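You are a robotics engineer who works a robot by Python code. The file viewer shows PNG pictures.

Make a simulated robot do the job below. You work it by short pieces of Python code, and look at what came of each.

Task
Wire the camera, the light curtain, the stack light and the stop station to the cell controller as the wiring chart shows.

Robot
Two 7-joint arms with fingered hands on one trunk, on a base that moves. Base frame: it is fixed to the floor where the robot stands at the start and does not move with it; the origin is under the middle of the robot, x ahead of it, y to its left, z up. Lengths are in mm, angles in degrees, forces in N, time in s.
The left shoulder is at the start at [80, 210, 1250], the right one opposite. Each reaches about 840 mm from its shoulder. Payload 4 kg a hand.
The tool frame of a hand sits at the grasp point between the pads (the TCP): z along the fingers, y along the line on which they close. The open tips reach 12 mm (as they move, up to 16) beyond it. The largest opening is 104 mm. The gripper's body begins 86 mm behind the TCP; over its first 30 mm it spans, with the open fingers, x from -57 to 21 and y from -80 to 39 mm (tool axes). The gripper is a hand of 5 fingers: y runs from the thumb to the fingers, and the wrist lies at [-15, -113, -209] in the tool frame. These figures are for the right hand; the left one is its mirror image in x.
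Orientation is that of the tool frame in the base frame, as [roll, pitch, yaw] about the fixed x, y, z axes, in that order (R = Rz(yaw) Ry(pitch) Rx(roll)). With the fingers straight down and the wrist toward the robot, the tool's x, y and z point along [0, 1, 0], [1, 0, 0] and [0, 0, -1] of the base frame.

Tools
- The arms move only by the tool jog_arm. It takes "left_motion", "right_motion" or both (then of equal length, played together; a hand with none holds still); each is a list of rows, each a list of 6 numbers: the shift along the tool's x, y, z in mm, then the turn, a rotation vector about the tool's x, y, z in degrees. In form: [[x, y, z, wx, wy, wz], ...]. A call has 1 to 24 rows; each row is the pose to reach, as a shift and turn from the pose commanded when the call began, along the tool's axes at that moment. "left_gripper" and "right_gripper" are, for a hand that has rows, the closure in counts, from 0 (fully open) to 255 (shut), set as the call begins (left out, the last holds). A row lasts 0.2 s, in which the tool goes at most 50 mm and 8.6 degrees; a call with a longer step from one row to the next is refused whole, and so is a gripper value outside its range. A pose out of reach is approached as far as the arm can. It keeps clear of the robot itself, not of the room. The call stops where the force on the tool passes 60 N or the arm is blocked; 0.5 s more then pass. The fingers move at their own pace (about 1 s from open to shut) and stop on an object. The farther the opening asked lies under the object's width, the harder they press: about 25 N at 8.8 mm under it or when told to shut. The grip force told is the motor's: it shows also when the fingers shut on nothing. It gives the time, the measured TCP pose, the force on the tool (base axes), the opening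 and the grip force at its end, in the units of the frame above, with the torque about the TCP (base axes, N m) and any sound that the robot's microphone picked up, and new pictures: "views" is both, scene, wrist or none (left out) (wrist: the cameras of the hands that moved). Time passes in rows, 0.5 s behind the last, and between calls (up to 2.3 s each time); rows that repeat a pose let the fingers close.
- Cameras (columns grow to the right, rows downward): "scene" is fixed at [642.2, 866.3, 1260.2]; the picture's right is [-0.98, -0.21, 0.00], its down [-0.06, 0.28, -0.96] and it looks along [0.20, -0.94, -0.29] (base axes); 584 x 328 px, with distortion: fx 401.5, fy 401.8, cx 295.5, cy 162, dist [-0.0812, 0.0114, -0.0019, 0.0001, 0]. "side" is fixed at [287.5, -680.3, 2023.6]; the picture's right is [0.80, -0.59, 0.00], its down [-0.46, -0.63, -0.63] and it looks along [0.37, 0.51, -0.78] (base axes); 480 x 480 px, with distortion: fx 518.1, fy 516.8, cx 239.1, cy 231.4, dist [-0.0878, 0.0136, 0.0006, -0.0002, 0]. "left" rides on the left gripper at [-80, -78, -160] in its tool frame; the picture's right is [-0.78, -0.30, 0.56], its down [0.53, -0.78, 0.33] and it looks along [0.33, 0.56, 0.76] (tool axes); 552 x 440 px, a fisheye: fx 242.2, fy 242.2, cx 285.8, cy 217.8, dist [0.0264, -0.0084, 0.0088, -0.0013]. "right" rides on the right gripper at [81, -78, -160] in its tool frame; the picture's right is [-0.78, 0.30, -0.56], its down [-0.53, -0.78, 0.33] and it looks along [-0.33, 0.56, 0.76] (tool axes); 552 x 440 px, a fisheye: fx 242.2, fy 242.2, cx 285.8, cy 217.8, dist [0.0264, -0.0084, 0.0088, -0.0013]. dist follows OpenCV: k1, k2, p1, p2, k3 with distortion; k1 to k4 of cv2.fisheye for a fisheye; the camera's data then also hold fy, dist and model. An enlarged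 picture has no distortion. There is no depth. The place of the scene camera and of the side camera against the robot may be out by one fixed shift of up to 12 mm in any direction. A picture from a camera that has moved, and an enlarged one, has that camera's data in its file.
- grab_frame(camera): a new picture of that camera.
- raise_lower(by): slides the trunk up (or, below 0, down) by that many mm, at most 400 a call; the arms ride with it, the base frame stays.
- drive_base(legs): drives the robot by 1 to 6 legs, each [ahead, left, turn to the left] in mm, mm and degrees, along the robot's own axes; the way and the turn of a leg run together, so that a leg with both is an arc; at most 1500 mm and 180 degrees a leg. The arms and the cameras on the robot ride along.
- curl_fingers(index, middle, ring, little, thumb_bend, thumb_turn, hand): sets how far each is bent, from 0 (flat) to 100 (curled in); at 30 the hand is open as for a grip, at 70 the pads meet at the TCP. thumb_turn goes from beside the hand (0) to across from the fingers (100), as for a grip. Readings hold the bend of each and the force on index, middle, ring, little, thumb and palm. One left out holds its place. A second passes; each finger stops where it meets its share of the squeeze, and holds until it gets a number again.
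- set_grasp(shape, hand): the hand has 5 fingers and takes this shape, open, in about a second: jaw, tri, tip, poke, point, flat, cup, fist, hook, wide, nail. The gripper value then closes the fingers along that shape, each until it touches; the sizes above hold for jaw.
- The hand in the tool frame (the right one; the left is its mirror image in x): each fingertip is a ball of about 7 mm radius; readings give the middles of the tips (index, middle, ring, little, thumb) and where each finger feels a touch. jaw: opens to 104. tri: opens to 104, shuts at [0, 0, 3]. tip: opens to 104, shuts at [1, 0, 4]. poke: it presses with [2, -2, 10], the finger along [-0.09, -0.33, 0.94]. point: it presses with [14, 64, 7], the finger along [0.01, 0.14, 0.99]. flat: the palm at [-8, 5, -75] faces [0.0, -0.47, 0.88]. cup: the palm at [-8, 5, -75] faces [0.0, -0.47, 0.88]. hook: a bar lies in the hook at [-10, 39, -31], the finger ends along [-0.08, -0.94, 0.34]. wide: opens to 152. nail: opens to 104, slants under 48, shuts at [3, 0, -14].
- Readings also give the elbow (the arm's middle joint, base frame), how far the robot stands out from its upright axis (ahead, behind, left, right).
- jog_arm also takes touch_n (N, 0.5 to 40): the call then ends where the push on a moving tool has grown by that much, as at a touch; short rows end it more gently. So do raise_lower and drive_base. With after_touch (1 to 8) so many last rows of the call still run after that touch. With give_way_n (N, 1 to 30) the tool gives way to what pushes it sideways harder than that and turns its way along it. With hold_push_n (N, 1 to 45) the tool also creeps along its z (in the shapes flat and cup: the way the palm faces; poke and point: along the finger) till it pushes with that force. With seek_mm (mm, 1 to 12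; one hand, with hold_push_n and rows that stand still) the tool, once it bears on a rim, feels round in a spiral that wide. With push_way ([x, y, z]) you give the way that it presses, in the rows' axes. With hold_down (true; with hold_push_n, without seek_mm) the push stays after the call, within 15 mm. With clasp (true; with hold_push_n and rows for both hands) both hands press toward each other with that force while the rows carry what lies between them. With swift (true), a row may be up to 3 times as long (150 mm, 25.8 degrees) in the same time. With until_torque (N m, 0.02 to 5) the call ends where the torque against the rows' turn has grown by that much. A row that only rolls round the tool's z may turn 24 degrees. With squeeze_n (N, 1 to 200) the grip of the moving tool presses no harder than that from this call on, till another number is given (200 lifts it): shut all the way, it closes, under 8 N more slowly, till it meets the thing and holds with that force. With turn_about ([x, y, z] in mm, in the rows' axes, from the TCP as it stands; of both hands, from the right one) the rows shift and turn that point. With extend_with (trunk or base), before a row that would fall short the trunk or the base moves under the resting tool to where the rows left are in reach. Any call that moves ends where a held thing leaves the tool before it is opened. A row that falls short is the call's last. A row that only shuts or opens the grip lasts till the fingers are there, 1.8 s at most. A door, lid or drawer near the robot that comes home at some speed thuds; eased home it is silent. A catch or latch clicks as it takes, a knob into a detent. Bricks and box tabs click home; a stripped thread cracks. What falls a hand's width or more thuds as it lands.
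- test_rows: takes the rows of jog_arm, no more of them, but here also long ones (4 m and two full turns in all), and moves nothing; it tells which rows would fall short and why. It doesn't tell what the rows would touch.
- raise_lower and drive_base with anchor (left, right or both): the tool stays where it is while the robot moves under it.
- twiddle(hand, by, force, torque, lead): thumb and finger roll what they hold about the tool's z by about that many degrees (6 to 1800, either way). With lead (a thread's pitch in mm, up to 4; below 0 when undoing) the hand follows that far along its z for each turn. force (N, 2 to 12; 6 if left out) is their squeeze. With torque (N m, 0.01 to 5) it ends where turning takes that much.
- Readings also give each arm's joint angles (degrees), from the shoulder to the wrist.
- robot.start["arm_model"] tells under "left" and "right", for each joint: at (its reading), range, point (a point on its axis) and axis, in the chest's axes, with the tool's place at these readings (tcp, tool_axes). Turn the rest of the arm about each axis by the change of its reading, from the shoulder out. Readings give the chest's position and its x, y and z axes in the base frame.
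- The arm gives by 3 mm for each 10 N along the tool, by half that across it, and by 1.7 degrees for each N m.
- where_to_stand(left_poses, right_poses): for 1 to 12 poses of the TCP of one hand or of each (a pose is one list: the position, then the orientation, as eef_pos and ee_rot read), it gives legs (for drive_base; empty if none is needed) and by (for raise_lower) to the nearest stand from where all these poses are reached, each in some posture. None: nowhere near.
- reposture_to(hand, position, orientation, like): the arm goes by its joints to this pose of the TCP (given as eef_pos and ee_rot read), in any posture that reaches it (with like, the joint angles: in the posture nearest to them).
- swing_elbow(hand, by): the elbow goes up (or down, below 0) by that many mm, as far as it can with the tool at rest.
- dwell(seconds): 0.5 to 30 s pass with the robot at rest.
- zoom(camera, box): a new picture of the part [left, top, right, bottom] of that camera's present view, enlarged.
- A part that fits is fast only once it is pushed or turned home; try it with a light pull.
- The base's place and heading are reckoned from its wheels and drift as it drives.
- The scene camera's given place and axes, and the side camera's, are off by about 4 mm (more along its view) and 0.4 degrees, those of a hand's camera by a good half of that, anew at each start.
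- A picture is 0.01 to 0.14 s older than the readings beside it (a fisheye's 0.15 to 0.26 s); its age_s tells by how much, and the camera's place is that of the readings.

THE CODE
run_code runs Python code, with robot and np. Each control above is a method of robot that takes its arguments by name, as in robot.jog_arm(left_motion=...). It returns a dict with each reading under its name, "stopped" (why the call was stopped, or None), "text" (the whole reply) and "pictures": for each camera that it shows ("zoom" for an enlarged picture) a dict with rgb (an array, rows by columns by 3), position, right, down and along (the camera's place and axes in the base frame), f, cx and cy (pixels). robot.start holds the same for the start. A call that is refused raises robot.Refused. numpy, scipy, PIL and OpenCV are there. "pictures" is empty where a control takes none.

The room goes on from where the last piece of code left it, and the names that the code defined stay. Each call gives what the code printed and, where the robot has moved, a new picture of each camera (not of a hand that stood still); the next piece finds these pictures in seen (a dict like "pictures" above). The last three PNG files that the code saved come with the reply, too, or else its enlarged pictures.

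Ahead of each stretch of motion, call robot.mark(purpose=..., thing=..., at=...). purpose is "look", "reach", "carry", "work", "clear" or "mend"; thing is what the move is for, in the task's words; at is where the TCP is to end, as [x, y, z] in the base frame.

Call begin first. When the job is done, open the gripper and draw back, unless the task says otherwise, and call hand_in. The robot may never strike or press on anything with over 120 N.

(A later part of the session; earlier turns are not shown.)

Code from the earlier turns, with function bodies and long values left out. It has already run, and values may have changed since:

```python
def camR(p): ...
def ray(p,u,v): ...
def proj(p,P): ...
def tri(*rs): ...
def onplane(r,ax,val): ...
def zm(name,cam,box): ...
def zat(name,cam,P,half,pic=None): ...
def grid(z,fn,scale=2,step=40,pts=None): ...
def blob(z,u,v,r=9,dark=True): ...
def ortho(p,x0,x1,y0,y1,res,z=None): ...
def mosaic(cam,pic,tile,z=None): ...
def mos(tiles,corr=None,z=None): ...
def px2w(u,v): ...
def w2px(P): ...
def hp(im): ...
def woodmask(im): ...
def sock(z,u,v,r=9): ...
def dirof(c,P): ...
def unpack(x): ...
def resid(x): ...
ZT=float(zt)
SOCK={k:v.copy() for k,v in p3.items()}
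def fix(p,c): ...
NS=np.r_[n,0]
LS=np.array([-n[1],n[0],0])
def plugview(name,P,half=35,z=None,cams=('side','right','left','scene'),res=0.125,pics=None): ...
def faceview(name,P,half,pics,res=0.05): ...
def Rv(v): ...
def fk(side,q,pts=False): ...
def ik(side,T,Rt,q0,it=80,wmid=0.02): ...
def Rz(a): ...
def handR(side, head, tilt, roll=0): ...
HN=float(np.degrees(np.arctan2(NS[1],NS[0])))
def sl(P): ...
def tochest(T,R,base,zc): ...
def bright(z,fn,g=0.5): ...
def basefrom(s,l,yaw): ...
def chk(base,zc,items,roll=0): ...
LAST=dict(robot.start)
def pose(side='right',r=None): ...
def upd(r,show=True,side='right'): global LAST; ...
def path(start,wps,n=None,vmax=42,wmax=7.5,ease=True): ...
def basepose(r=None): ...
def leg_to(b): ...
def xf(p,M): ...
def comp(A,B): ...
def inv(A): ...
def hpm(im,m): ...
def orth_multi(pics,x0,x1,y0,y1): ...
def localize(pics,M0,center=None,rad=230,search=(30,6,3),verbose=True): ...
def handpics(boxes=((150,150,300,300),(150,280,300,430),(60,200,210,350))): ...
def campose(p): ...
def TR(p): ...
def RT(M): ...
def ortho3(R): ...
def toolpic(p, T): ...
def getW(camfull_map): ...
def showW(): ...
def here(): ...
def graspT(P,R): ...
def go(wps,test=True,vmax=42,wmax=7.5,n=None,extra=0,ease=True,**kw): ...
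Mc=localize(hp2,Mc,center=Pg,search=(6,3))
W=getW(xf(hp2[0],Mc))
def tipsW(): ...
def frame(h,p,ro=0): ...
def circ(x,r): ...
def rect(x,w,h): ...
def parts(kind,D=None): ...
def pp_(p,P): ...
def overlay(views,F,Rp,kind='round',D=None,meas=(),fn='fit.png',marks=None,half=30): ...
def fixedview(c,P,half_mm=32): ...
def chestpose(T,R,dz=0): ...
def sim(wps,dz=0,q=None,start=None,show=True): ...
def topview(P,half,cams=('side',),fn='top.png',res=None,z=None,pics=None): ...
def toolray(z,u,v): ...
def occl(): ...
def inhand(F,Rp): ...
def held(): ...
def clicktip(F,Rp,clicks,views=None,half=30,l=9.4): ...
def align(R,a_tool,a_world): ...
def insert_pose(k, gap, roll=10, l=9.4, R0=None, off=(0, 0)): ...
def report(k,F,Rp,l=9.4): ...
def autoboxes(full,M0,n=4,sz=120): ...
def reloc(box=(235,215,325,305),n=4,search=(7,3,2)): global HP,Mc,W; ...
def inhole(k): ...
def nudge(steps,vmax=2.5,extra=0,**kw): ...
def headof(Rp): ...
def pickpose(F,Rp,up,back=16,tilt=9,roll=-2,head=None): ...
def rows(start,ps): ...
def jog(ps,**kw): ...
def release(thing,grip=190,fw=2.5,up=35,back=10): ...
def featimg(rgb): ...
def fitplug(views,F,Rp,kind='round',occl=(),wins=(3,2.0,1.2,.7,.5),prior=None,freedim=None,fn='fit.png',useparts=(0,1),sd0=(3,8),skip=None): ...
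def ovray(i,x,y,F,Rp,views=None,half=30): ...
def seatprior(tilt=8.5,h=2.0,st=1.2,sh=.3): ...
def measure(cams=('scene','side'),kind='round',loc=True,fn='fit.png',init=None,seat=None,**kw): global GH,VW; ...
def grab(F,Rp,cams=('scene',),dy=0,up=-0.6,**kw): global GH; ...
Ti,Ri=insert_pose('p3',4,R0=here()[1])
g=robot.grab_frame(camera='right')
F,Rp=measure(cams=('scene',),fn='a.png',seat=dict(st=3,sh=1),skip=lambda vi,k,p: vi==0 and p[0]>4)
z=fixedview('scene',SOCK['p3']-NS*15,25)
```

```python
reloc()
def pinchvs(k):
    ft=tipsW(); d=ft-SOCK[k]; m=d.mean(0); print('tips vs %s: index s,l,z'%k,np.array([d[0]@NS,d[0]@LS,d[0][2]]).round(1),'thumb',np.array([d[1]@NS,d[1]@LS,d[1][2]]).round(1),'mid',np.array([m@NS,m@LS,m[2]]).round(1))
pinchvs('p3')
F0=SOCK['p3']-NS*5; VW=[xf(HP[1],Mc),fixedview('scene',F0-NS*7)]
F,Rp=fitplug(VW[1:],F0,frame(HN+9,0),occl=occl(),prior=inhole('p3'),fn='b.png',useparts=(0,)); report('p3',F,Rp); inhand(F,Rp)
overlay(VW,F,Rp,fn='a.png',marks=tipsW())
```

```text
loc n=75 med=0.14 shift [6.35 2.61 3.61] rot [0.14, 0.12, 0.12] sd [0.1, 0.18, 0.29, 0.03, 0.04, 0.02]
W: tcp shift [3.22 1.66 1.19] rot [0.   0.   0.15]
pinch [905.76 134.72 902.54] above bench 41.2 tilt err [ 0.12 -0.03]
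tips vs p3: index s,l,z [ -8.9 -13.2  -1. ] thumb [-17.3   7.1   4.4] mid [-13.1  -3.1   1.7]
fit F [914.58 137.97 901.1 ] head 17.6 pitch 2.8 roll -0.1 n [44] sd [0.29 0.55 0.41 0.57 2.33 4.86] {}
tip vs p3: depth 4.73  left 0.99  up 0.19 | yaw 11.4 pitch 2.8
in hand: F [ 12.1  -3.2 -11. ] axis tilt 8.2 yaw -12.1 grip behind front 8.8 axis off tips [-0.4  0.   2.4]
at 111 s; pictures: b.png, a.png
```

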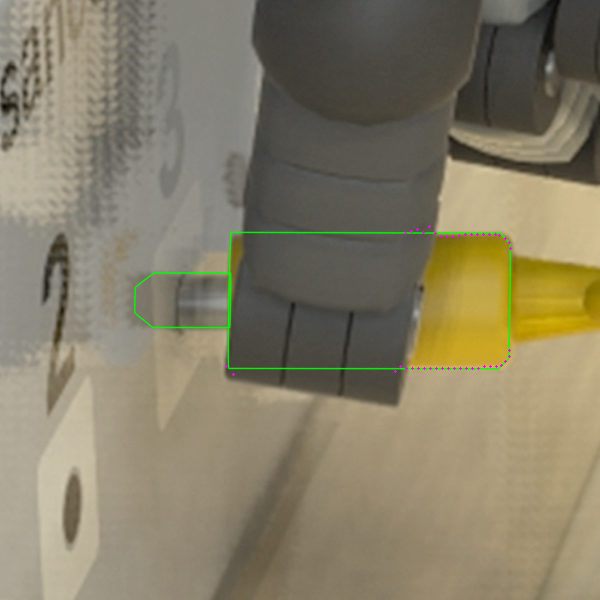

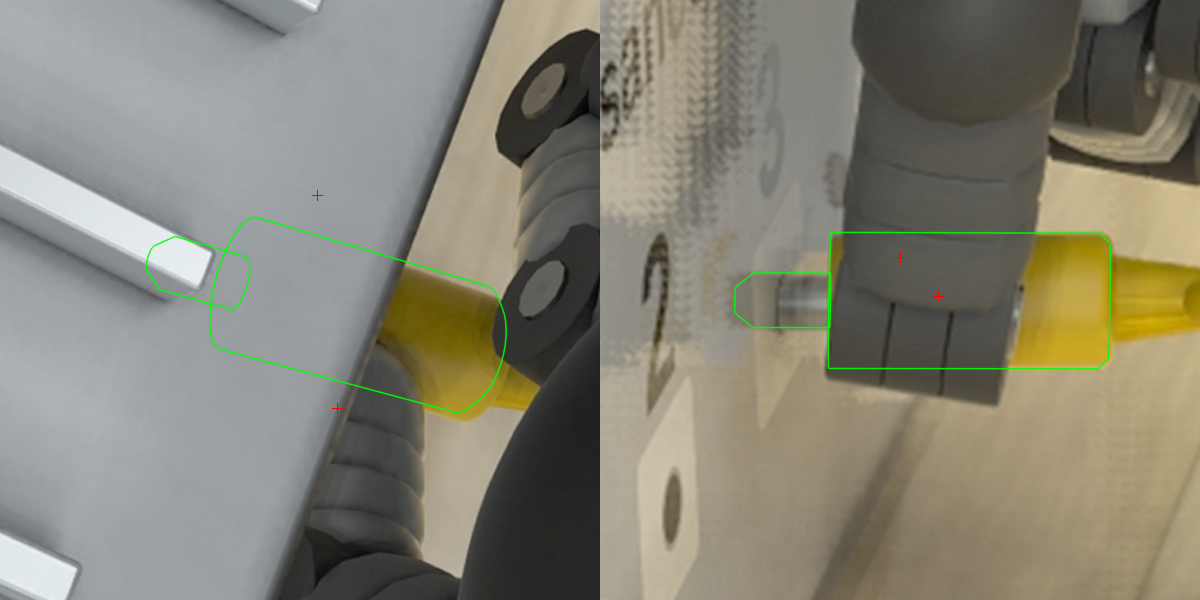

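```python
robot.mark(purpose='mend',thing='yellow lead, second plug: new hold in port 3',at=[float(x) for x in here()[0]-NS*8])
nudge([(-6.5,-2.3,-1.0)],vmax=3.5,extra=1)
reloc(); pinchvs('p3')
z=fixedview('scene',SOCK['p3']-NS*15,25); grid(z,'a.png',pts=[SOCK['p3'],SOCK['p3']-NS*27.8])
```

```text
t 111.9 stopped None pos [900.8, 138.9, 887.9] rot [-169.8, -9.5, 4.8] F [-3.4, 0.9, 0.1] gap 6.2 grip 15.0
  q [20.2, 32.4, 4.3, 64.0, -28.8, -86.6, 90.3] chest [237.1, 320.7, 1320.5] ff [13.1, 0.1, 0.1, 0.0, 14.5, 0.0]
  > right joints allow a turn about the tool's z of: [70.0, -190.0]
  rows 3 err [5.7 7.6 2.1] [ 0.  -0.5  0.6]
  moved s,l,z -0.0 4.6 1.1 | force s,l,z -3.3 1.3 0.1 tips [3.5, 8.9, -13.5] [3.9, -12.6, -16.2]
loc n=71 med=0.16 shift [6.12 1.04 2.99] rot [0.28, 0.05, -0.01] sd [0.11, 0.2, 0.32, 0.03, 0.04, 0.03]
W: tcp shift [ 3.92 -0.19  0.83] rot [0.   0.   0.06]
pinch [905.84 137.47 903.28] above bench 41.9 tilt err [0.13 0.02]
tips vs p3: index s,l,z [-12.9 -10.3  -0.5] thumb [-13.1  10.4   5.9] mid [-13.    0.1   2.7]
at 112 s; pictures: scene, side, a.png
```

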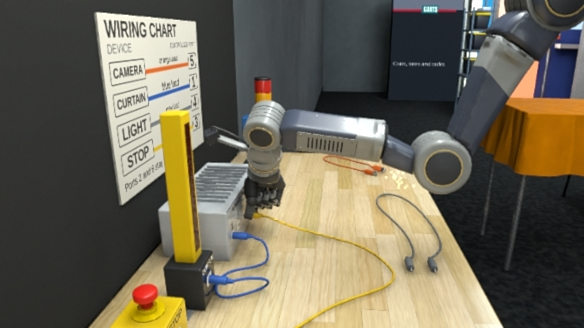

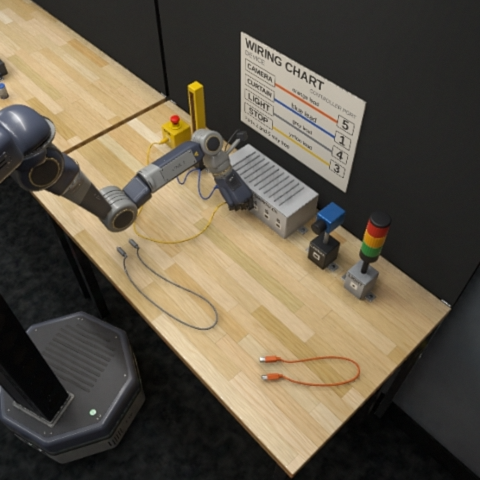

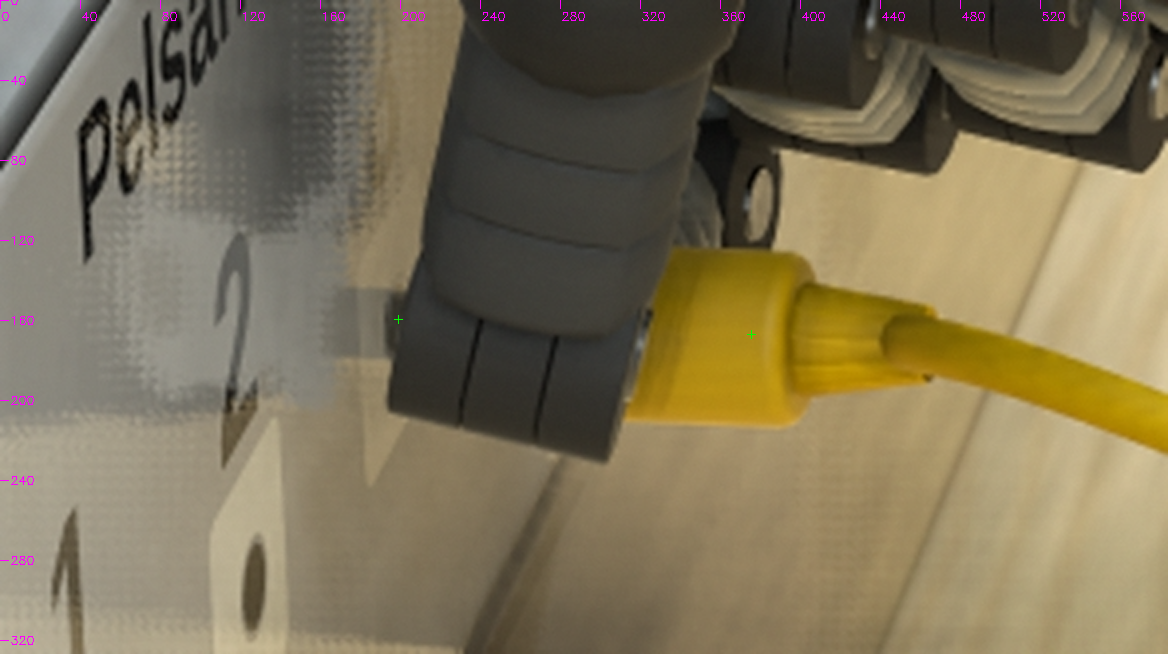

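```python
nudge([(-10.3,0,-0.5)],vmax=4,right_gripper=214,extra=0)
print(LAST['right_finger forces'])
z=fixedview('scene',SOCK['p3']-NS*15,25); grid(z,'a.png',pts=[SOCK['p3'],SOCK['p3']-NS*27.8])
reloc(); pinchvs('p3')
```

```text
t 113.0 stopped None pos [890.4, 134.6, 887.2] rot [-169.8, -9.5, 4.8] F [0.4, -0.2, -0.4] gap 18.1 grip 0.1
  q [20.1, 30.5, 4.4, 66.8, -28.7, -87.2, 89.7] chest [237.2, 319.7, 1322.1] ff [0.0, 0.0, 0.0, 0.0, 0.0, 0.1]
  > right joints allow a turn about the tool's z of: [80.0, -200.0]
  rows 3 err [-0.2 -3.2 -0.2] [0. 0. 0.]
  moved s,l,z -10.8 -3.2 -0.7 | force s,l,z 0.4 -0.2 -0.4 tips [2.6, 15.8, -14.3] [5.0, -16.7, -15.2]
[0.0, 0.0, 0.0, 0.0, 0.0, 0.1]
loc n=77 med=0.11 shift [6.11 1.91 2.54] rot [0.07, 0.08, 0.12] sd [0.1, 0.28, 0.37, 0.05, 0.05, 0.03]
W: tcp shift [4.11 1.17 0.38] rot [0.   0.   0.16]
pinch [895.63 134.53 902.14] above bench 40.8 tilt err [0.   0.11]
tips vs p3: index s,l,z [-24.4 -19.   -2.2] thumb [-22.4  12.8   4.7] mid [-23.4  -3.1   1.2]
at 113 s; pictures: scene, right, side, a.png
```

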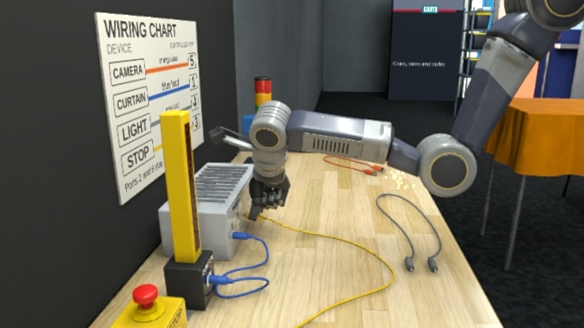

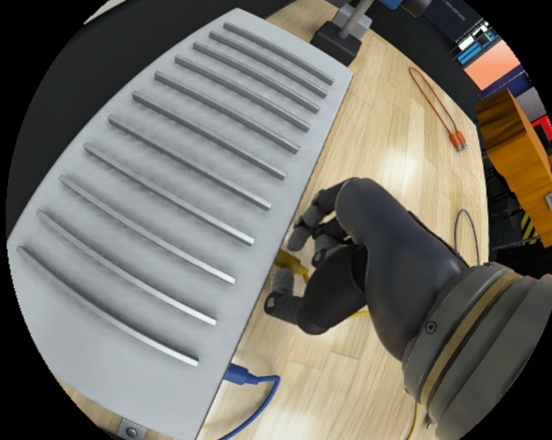

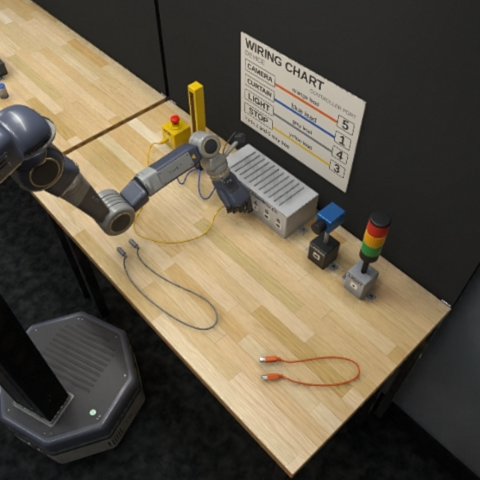

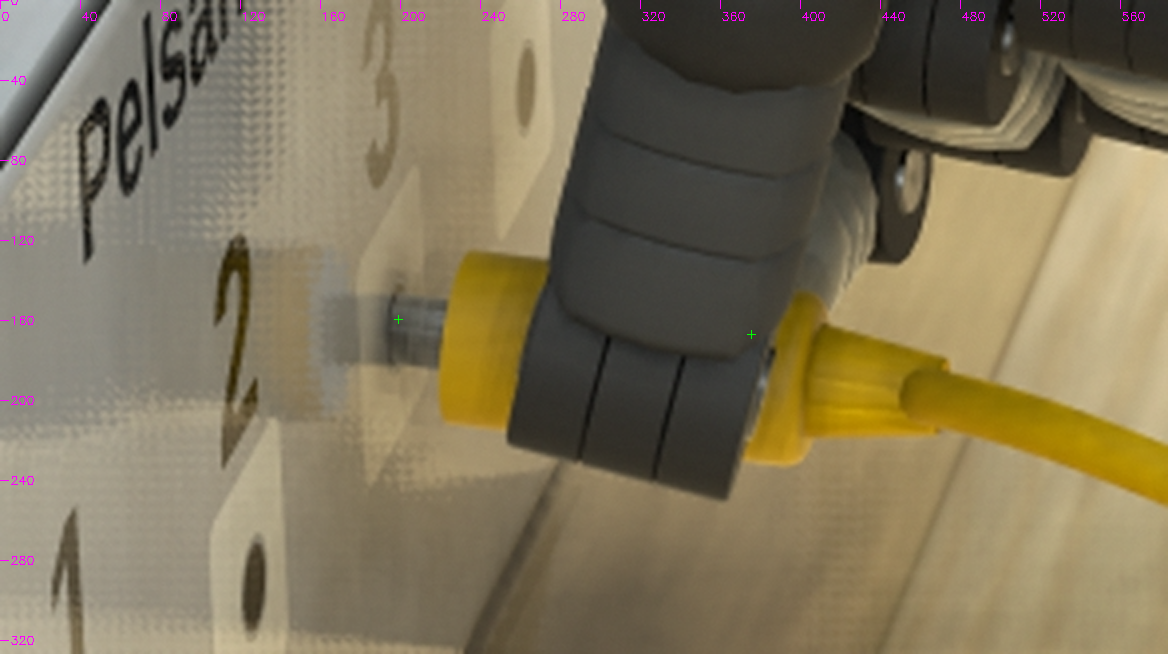

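```python
F0=SOCK['p3']-NS*5.2; VW=[xf(HP[1],Mc),fixedview('scene',F0-NS*7)]
F,Rp=fitplug(VW,F0-[0,0,.8],frame(HN,7),occl=occl(),prior=inhole('p3'),fn='b.png',useparts=(0,),skip=lambda vi,k,p: vi==0 and p[0]>-10); report('p3',F,Rp)
P=F-Rp[:,0]*16.5; d=P-SOCK['p3']; print(d@NS,d@LS,d[2])
```

```text
fit F [913.92 139.18 900.25] head 5.1 pitch 4.2 roll 0.1 n [36, 49] sd [0.12 0.25 0.18 0.2  0.65 0.79] {}
tip vs p3: depth 4.37  left 0.21  up -0.42 | yaw -1.1 pitch 4.2
-21.456611473721484 0.7237274758305594 -2.336471556234301
at 113 s; pictures: b.png
```

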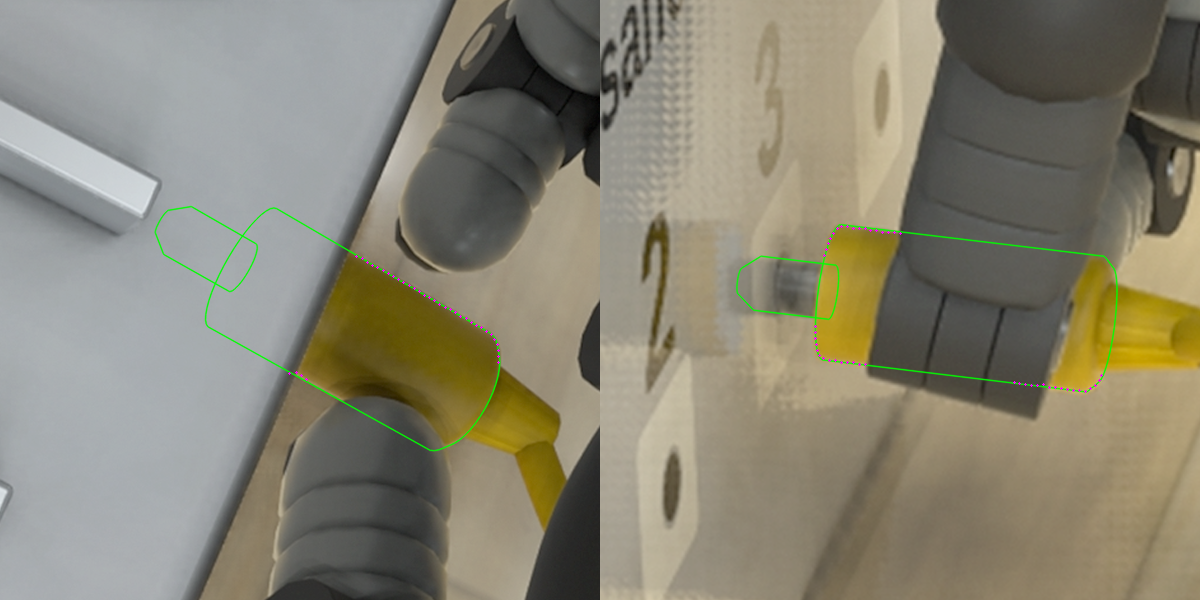

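```python
T,R=here(); T1=T+NS*1.7+LS*2.0+[0,0,-1.7]
jog([(T1,R)]*6,right_gripper=255,squeeze_n=17); print(LAST['right_fingertips'])
reloc(); pinchvs('p3')
z=fixedview('scene',SOCK['p3']-NS*15,25); grid(z,'a.png',pts=[SOCK['p3'],SOCK['p3']-NS*27.8])
```

```text
t 114.7 stopped None pos [890.5, 132.8, 883.8] rot [-169.7, -9.2, 4.3] F [-2.9, -4.4, 0.0] gap 6.1 grip 17.1
  q [20.0, 30.5, 4.4, 66.2, -28.8, -87.2, 90.4] chest [236.6, 317.5, 1320.3] ff [19.2, 0.0, 0.0, 0.0, 14.5, 0.0]
  > right joints allow a turn about the tool's z of: [80.0, -200.0]
[[11.9, 8.6, -12.2], [-7.9, -4.0, -55.9], [-25.0, -5.4, -64.1], [-36.6, -6.8, -69.1], [2.5, -12.9, -16.5]]
loc n=77 med=0.11 shift [5.68 3.64 3.16] rot [-0.06, 0.06, 0.3] sd [0.1, 0.25, 0.36, 0.04, 0.05, 0.03]
W: tcp shift [3.28 3.52 1.38] rot [0.   0.   0.32]
pinch [894.97 135.06 899.72] above bench 38.4 tilt err [-0.09 -0.01]
tips vs p3: index s,l,z [-15.6 -11.2  -4. ] thumb [-25.6   9.5   2.5] mid [-20.6  -0.8  -0.7]
at 115 s; pictures: scene, right, side, a.png
```

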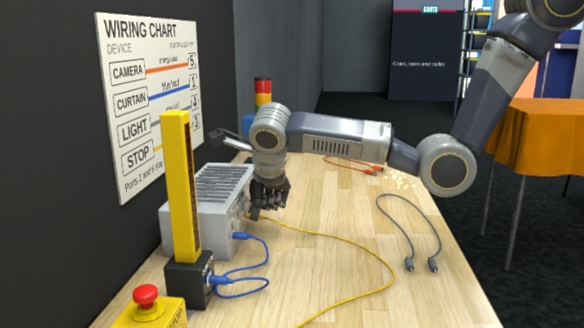

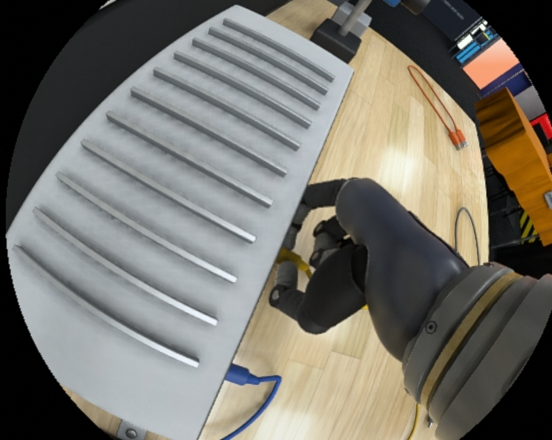

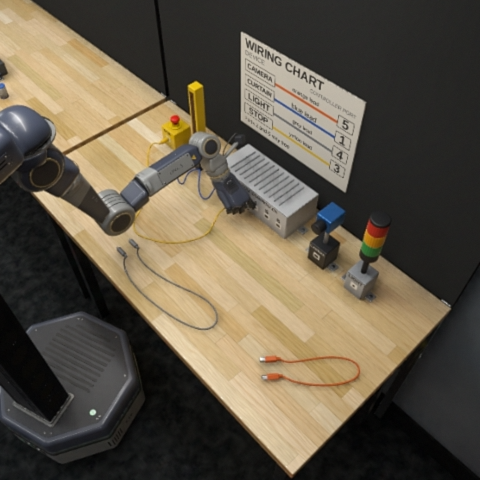

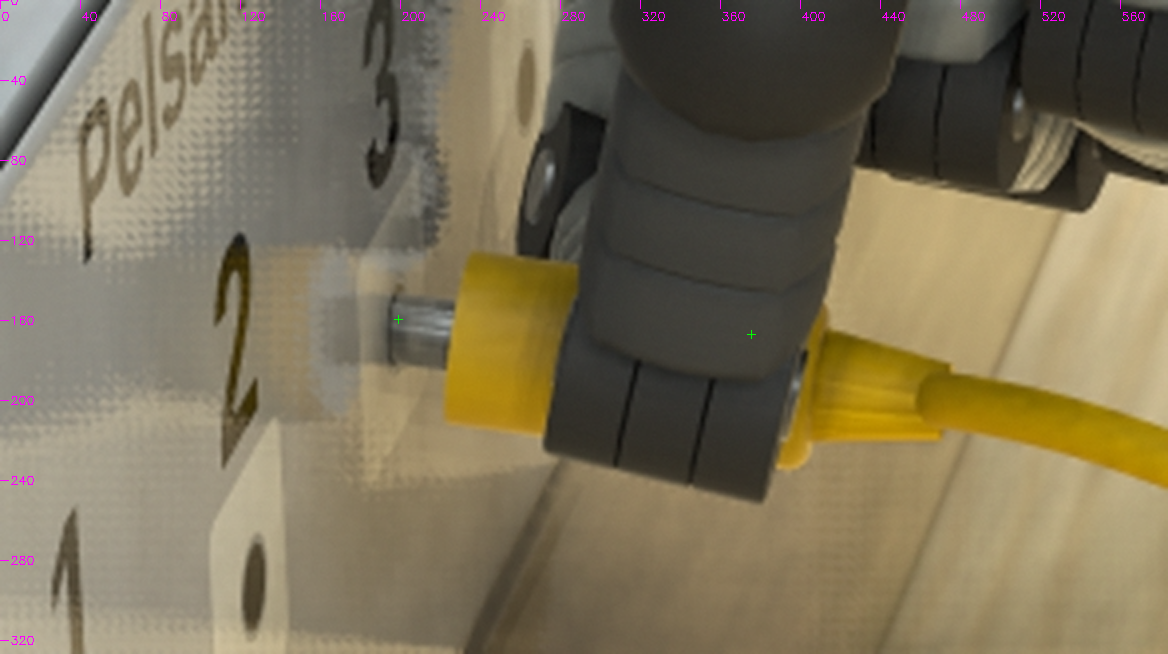

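```python
T,R=here()
jog([(T+LS*0.5,R)],right_gripper=216); print(LAST['right_fingertips'])
T,R=here()
jog([(T,R)]*5,right_gripper=255,squeeze_n=10); print(LAST['right_fingertips'])
reloc(); pinchvs('p3')
z=fixedview('scene',SOCK['p3']-NS*15,25); grid(z,'a.png',pts=[SOCK['p3'],SOCK['p3']-NS*27.8])
```

```text
t 117.0 stopped None pos [892.4, 136.0, 886.1] rot [-169.7, -9.6, 4.6] F [0.3, -0.6, 0.0] gap 15.9 grip 0.1
  q [19.9, 30.6, 4.4, 66.2, -28.8, -86.9, 90.3] chest [236.7, 320.2, 1320.4] ff [0.1, 0.0, 0.1, 0.0, 0.0, 0.0]
  > right joints allow a turn about the tool's z of: [80.0, -200.0]
[[3.0, 15.2, -12.6], [-8.6, -2.7, -50.7], [-24.9, -7.1, -59.1], [-37.1, -7.2, -64.9], [1.4, -16.0, -14.8]]
t 118.7 stopped None pos [892.2, 136.3, 886.4] rot [-169.7, -9.6, 4.6] F [-0.3, 0.0, 0.0] gap 7.8 grip 9.9
  q [19.9, 30.6, 4.4, 66.3, -28.8, -87.0, 90.3] chest [236.6, 320.2, 1320.4] ff [7.9, 0.0, 0.1, 0.1, 7.4, 0.1]
  > right joints allow a turn about the tool's z of: [80.0, -200.0]
[[3.1, 10.1, -14.2], [-8.1, -3.1, -58.0], [-25.0, -6.0, -65.0], [-36.4, -7.1, -69.0], [2.2, -12.3, -16.4]]
loc n=77 med=0.12 shift [5.67 2.51 2.7 ] rot [-0.04, 0.17, 0.21] sd [0.1, 0.29, 0.39, 0.05, 0.06, 0.04]
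W: tcp shift [ 3.58  2.05 -0.55] rot [0.   0.   0.33]
pinch [896.88 137.08 900.4 ] above bench 39.1 tilt err [-0.15  0.16]
tips vs p3: index s,l,z [-22.4 -11.   -3. ] thumb [-23.8  10.7   2.9] mid [-23.1  -0.1  -0. ]
at 119 s; pictures: scene, right, side, a.png
```

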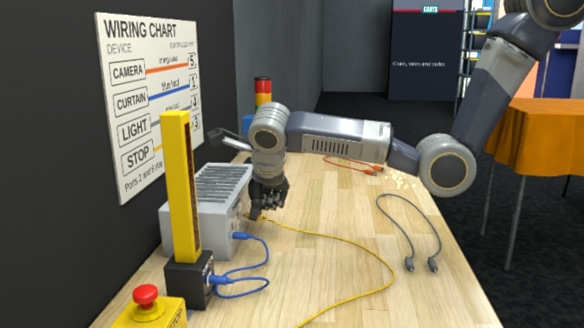

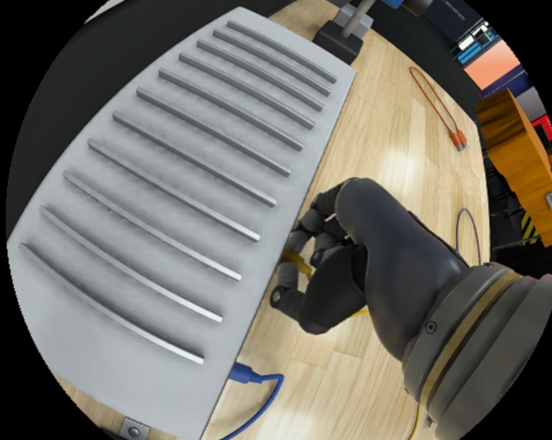

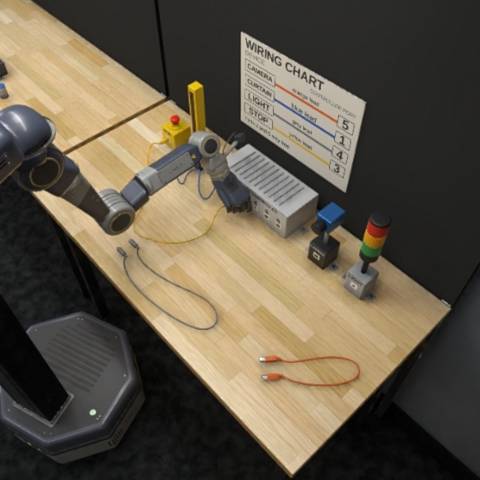

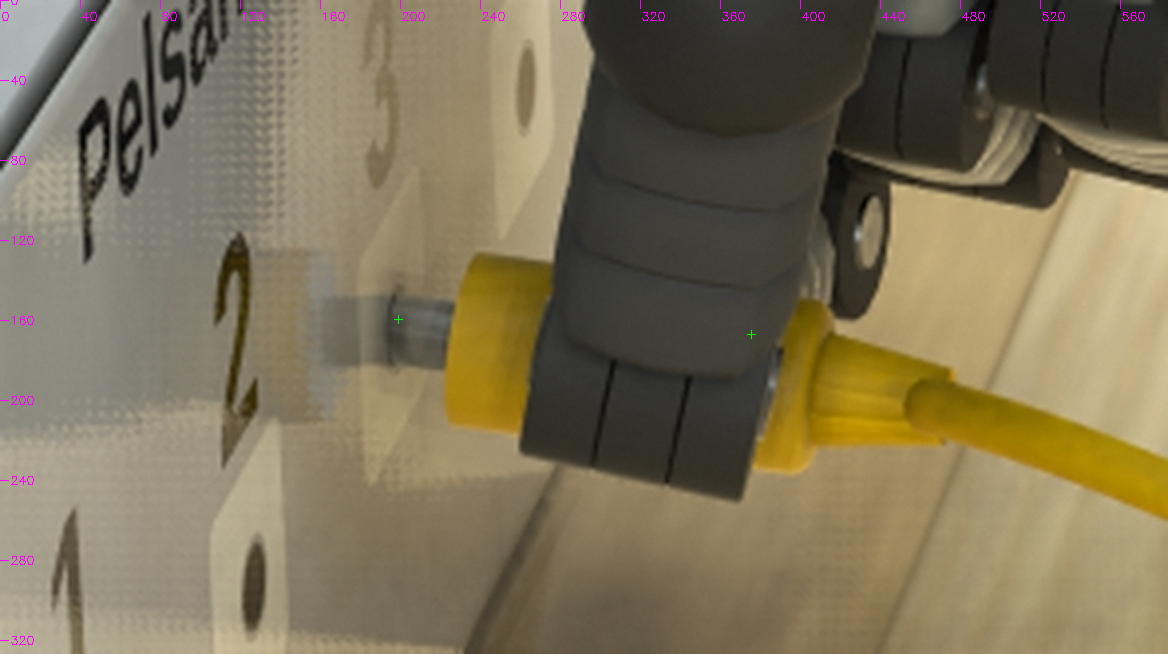

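```python
robot.mark(purpose='work',thing='yellow lead, second plug into port 3',at=[float(x) for x in here()[0]+NS*7])
T,R=here(); st=[(0,0.2,1.2),(0.3,0.4,2.3),(1.5,0.8,2.5),(4,1.7,2.8),(6.5,2.5,3.1),(9,3.2,3.4),(11.5,3.6,3.6),(14,3.7,3.6),(14,3.7,3.6)]
def push(st,**kw):
    T,R=here(); r=jog([(T+NS*a+LS*b+[0,0,c],R) for a,b,c in st],**kw)
    d=here()[0]-T; f=W[0]@np.array(r['right_contact_force'])
    print('  moved s,l,z %.1f %.1f %.1f | force s,l,z %.1f %.1f %.1f'%(d@NS,d@LS,d[2],f@NS,f@LS,f[2]),'tips',r['right_fingertips'][0],r['right_fingertips'][4])
push(st,squeeze_n=15,right_gripper=255,touch_n=20)
z=fixedview('scene',SOCK['p3']-NS*15,25); grid(z,'a.png',pts=[SOCK['p3'],SOCK['p3']-NS*27.8])
```

```text
t 120.9 stopped None pos [901.2, 137.5, 888.9] rot [-169.8, -9.2, 4.4] F [-11.3, -5.3, -0.6] gap 7.1 grip 15.6
  q [19.7, 33.1, 4.4, 62.9, -29.1, -86.9, 91.0] chest [233.9, 318.4, 1320.5] ff [15.3, 0.0, 0.0, 0.1, 11.2, 0.1]
  > right joints allow a turn about the tool's z of: [70.0, -190.0]
  > heard: snap
  moved s,l,z 9.1 0.3 2.5 | force s,l,z -11.8 -4.1 -0.6 tips [2.3, 11.5, -13.5] [1.2, -11.6, -15.1]
at 121 s; pictures: scene, right, side, a.png
```

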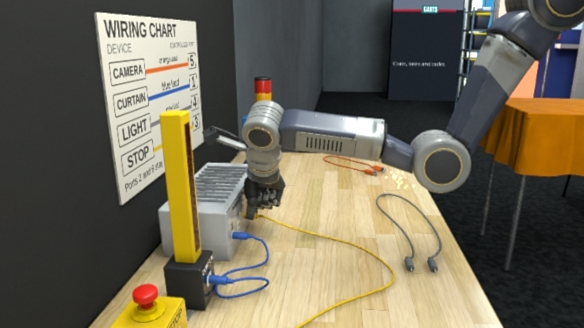

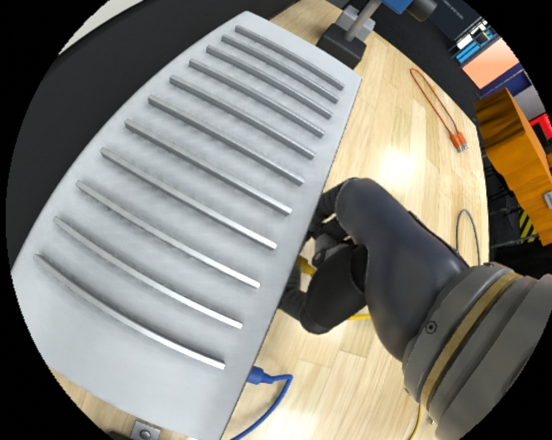

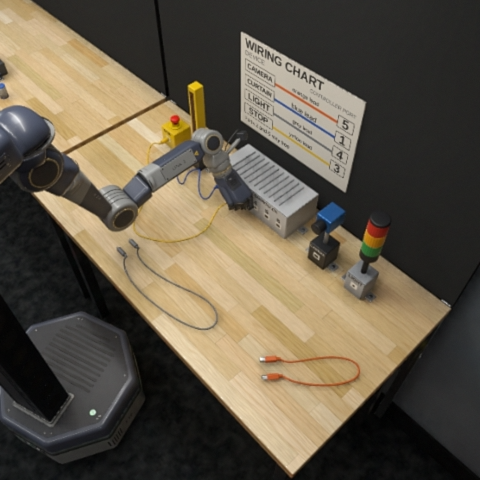

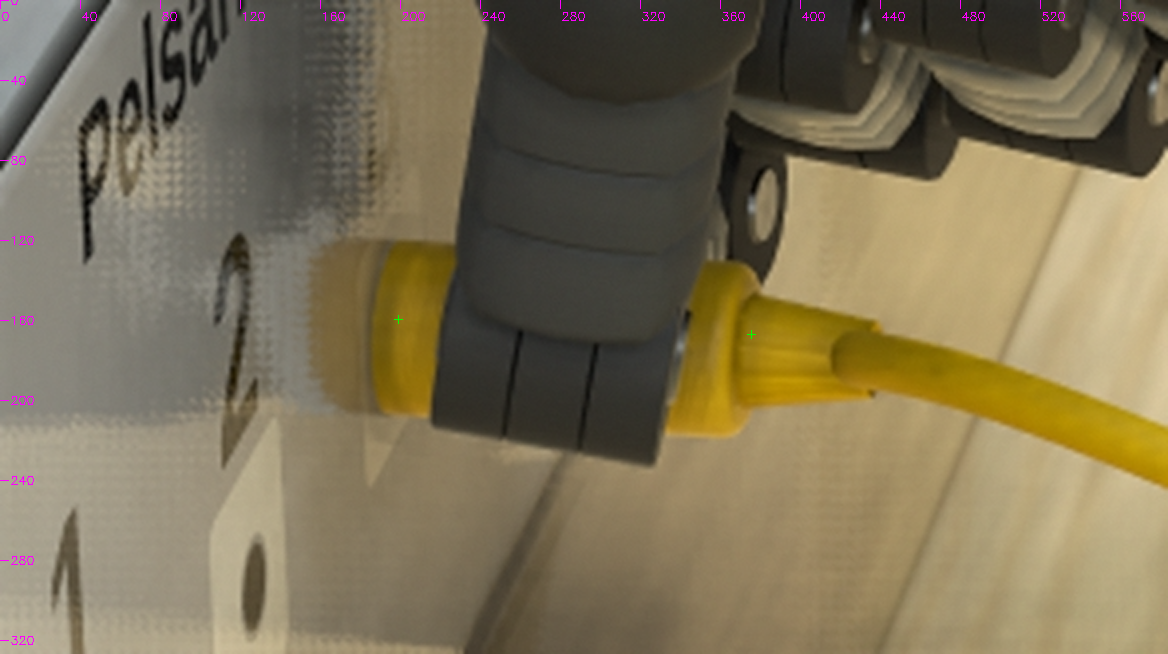

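```python
nudge([(-11,-4.6,-0.8)],vmax=4,extra=2)
z=fixedview('scene',SOCK['p3']-NS*15,25); grid(z,'a.png',pts=[SOCK['p3'],SOCK['p3']-NS*27.8])
vG=topview([562,215,ZT+7],45,cams=('side','scene'),fn='b.png')
```

```text
t 122.0 stopped None pos [898.7, 137.9, 888.2] rot [-169.8, -9.7, 4.8] F [3.6, 0.2, 0.2] gap 6.9 grip 14.9
  q [19.9, 31.5, 4.5, 65.5, -28.8, -86.8, 90.0] chest [238.6, 320.3, 1319.7] ff [12.9, 0.0, 0.0, 0.1, 13.0, 0.1]
  > right joints allow a turn about the tool's z of: [80.0, -200.0]
  rows 5 err [7.9 6.1 0.1] [ 0.  -0.5  0.4]
  moved s,l,z -2.4 0.7 -0.7 | force s,l,z 3.6 -0.2 0.2 tips [2.6, 9.8, -13.3] [2.4, -12.0, -15.1]
at 122 s; pictures: scene, side, a.png, b.png
```

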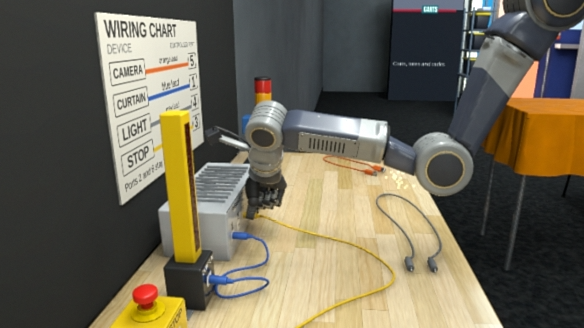

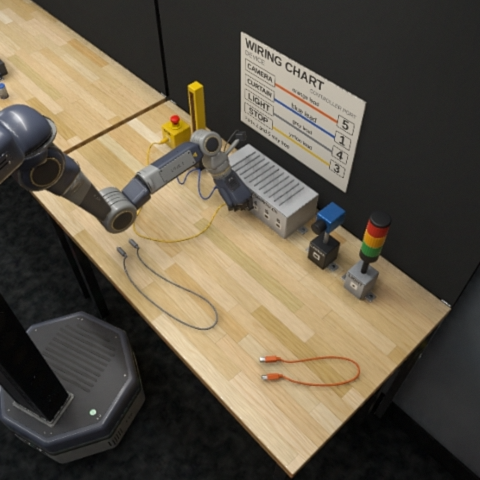

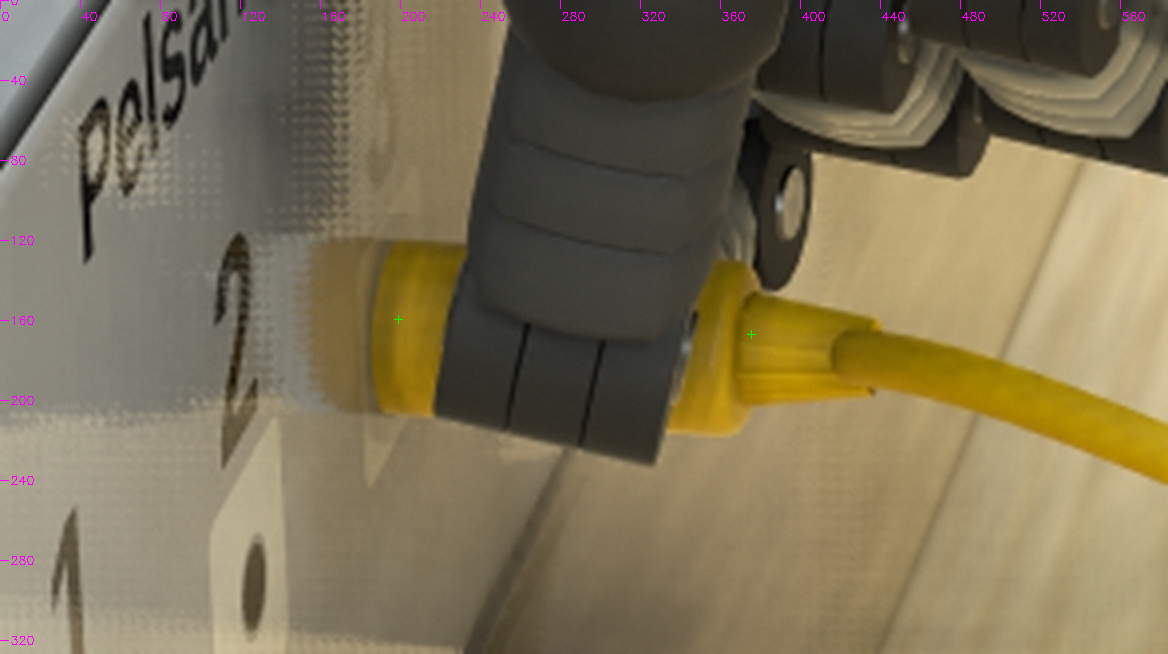

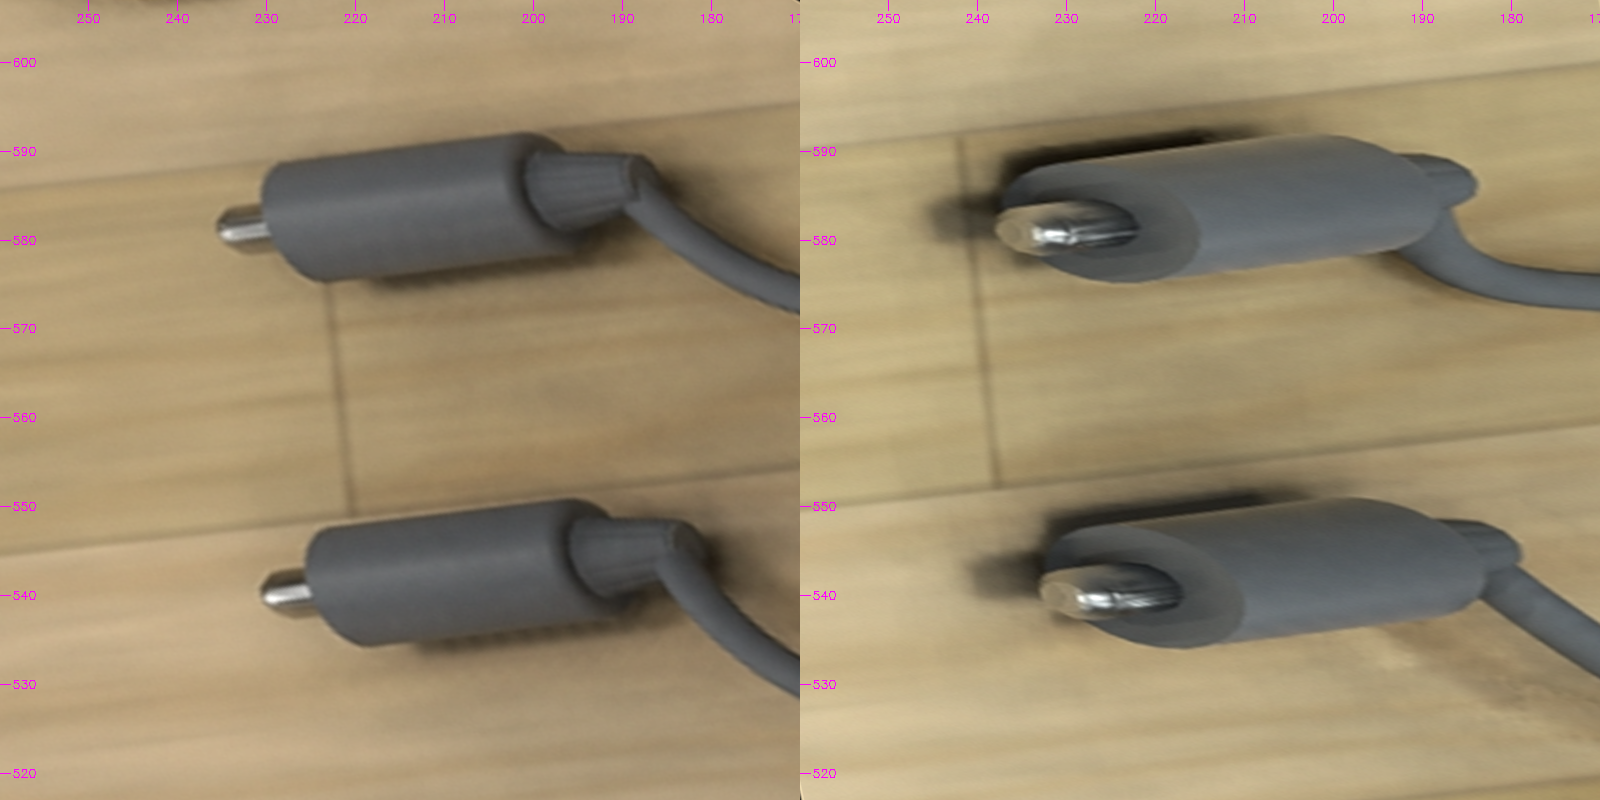

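```python
FG1,RG1=fitplug(vG,[582,226,ZT+6.5],frame(97,0),fn='c.png')
FG2,RG2=fitplug(vG,[541,220.5,ZT+6.5],frame(97,0),fn='c.png')
topview([590,200,ZT+2.3],110,cams=('side','scene'),fn='b.png');
```

```text
fit F [582.1  225.52 867.74] head 96.9 pitch -0.5 roll 0.0 n [126, 102] sd [0.06 0.1  0.1  0.43 0.21 0.23] {}
fit F [541.07 220.56 867.78] head 96.6 pitch 0.0 roll -0.0 n [126, 102] sd [0.06 0.1  0.09 0.39 0.2  0.22] {}
at 122 s; pictures: c.png, b.png
```

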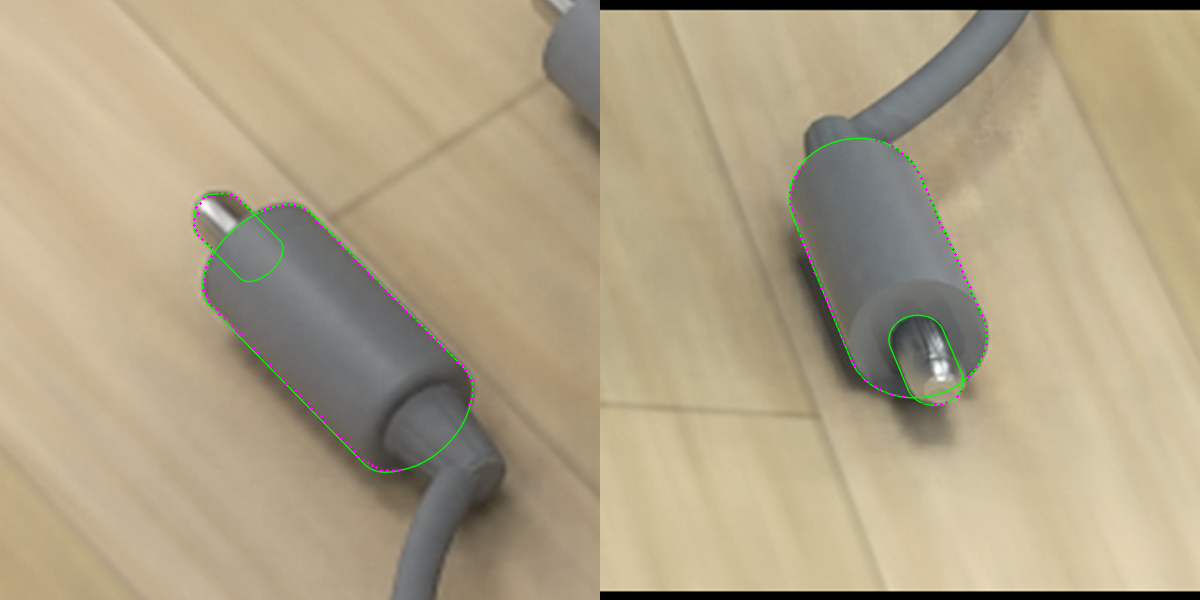

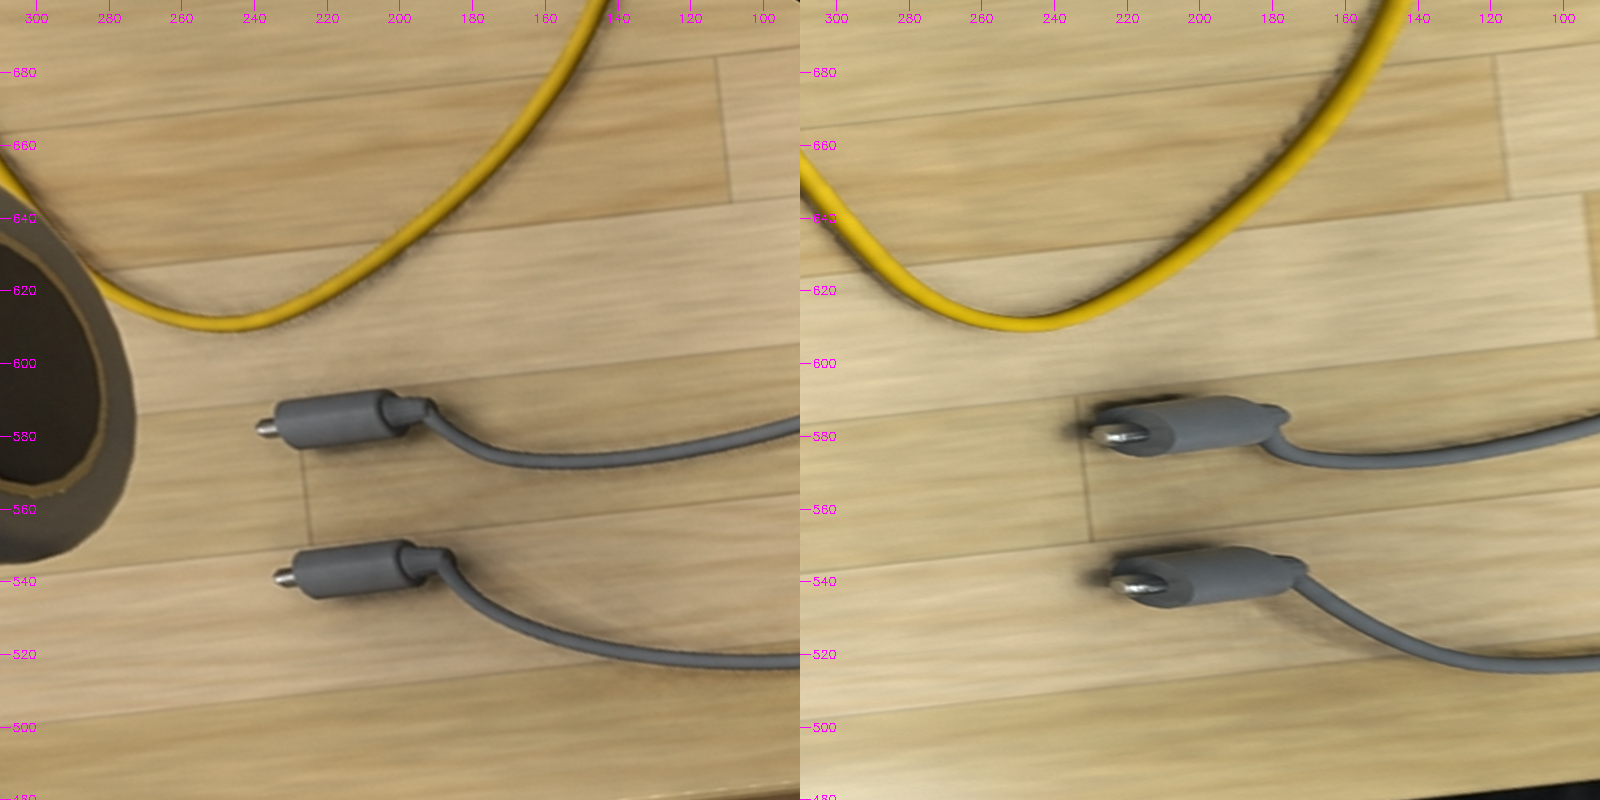

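```python
release('yellow lead, second plug',up=40,back=15)
T,R=here(); Tp,Rp_=pickpose(FG1,RG1,22,roll=5); yv=handR('right',headof(RG1),0,0)[:,1]; Tp=Tp+yv*4.3
robot.mark(purpose='reach',thing='grey lead, first plug',at=[float(x) for x in pickpose(FG1,RG1,0)[0]])
w=[(T-NS*70+[0,0,22],handR('right',18,9,9)),(np.array([680,180,945.]),handR('right',65,9,6)),(Tp+[3,0,25],handR('right',93,9,5)),(Tp,Rp_)]
go(w,wmax=8.2,right_gripper=207,extra=1)
print(LAST['right_elbow'],LAST['right_fingertips'])
reloc(); ft=tipsW()
VW=[xf(HP[1],Mc),fixedview('scene',FG1+[-10,0,10],45)]
overlay(VW,FG1,RG1,fn='a.png',marks=ft,half=55)
vs=[fixedview('side',SOCK['p3']-NS*10),fixedview('scene',SOCK['p3']-NS*10)]
F1,R1=fitplug(vs,SOCK['p3'],frame(HN,0),useparts=(0,),fn='b.png'); report('p3',F1,R1)
```

```text
t 123.4 stopped None pos [884.3, 133.3, 927.3] rot [-169.9, -9.5, 4.7] F [-0.6, 0.4, -0.7] gap 26.7 grip 0.1
  q [19.8, 30.9, 4.7, 74.1, -29.0, -93.9, 86.1] chest [237.3, 318.9, 1320.0] ff [0.0, 0.1, 0.1, 0.0, 0.0, 0.0]
  > right joints allow a turn about the tool's z of: [100.0, -240.0]
t 126.8 stopped None pos [583.3, 209.1, 878.4] rot [-174.9, -9.0, 95.9] F [-0.1, -0.4, -0.1] gap 19.5 grip 0.1
  q [8.7, -42.2, 12.6, 124.0, 17.0, -50.3, 1.3] chest [236.4, 319.3, 1320.6] ff [0.0, 0.0, 0.0, 0.1, 0.0, 0.0]
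  > right joints allow a turn about the tool's z of: [10.0, -220.0]
  rows 14 err [-1.9  0.4  0.9] [0.  0.  0.1]
[197.1, 104.9, 1108.8] [[3.3, 16.9, -13.6], [-9.0, -3.5, -47.5], [-25.2, -6.6, -56.0], [-36.5, -8.3, -62.3], [1.8, -17.5, -15.1]]
loc n=214 med=0.27 shift [2.44 2.2  3.76] rot [-0.07, 0.13, 0.22] sd [0.05, 0.13, 0.08, 0.02, 0.02, 0.01]
W: tcp shift [3.79 1.3  1.1 ] rot [0.   0.   0.31]
pinch [587.03 211.52 894.1 ] above bench 32.8 tilt err [0.16 0.04]
fit F [919.27 139.44 900.7 ] head 5.8 pitch 2.2 roll 0.1 n [110, 111] sd [0.08 0.09 0.09 0.2  0.31 0.34] {}
tip vs p3: depth 9.74  left 0.03  up -0.31 | yaw -0.4 pitch 2.2
at 127 s; pictures: scene, right, side, a.png, b.png
```

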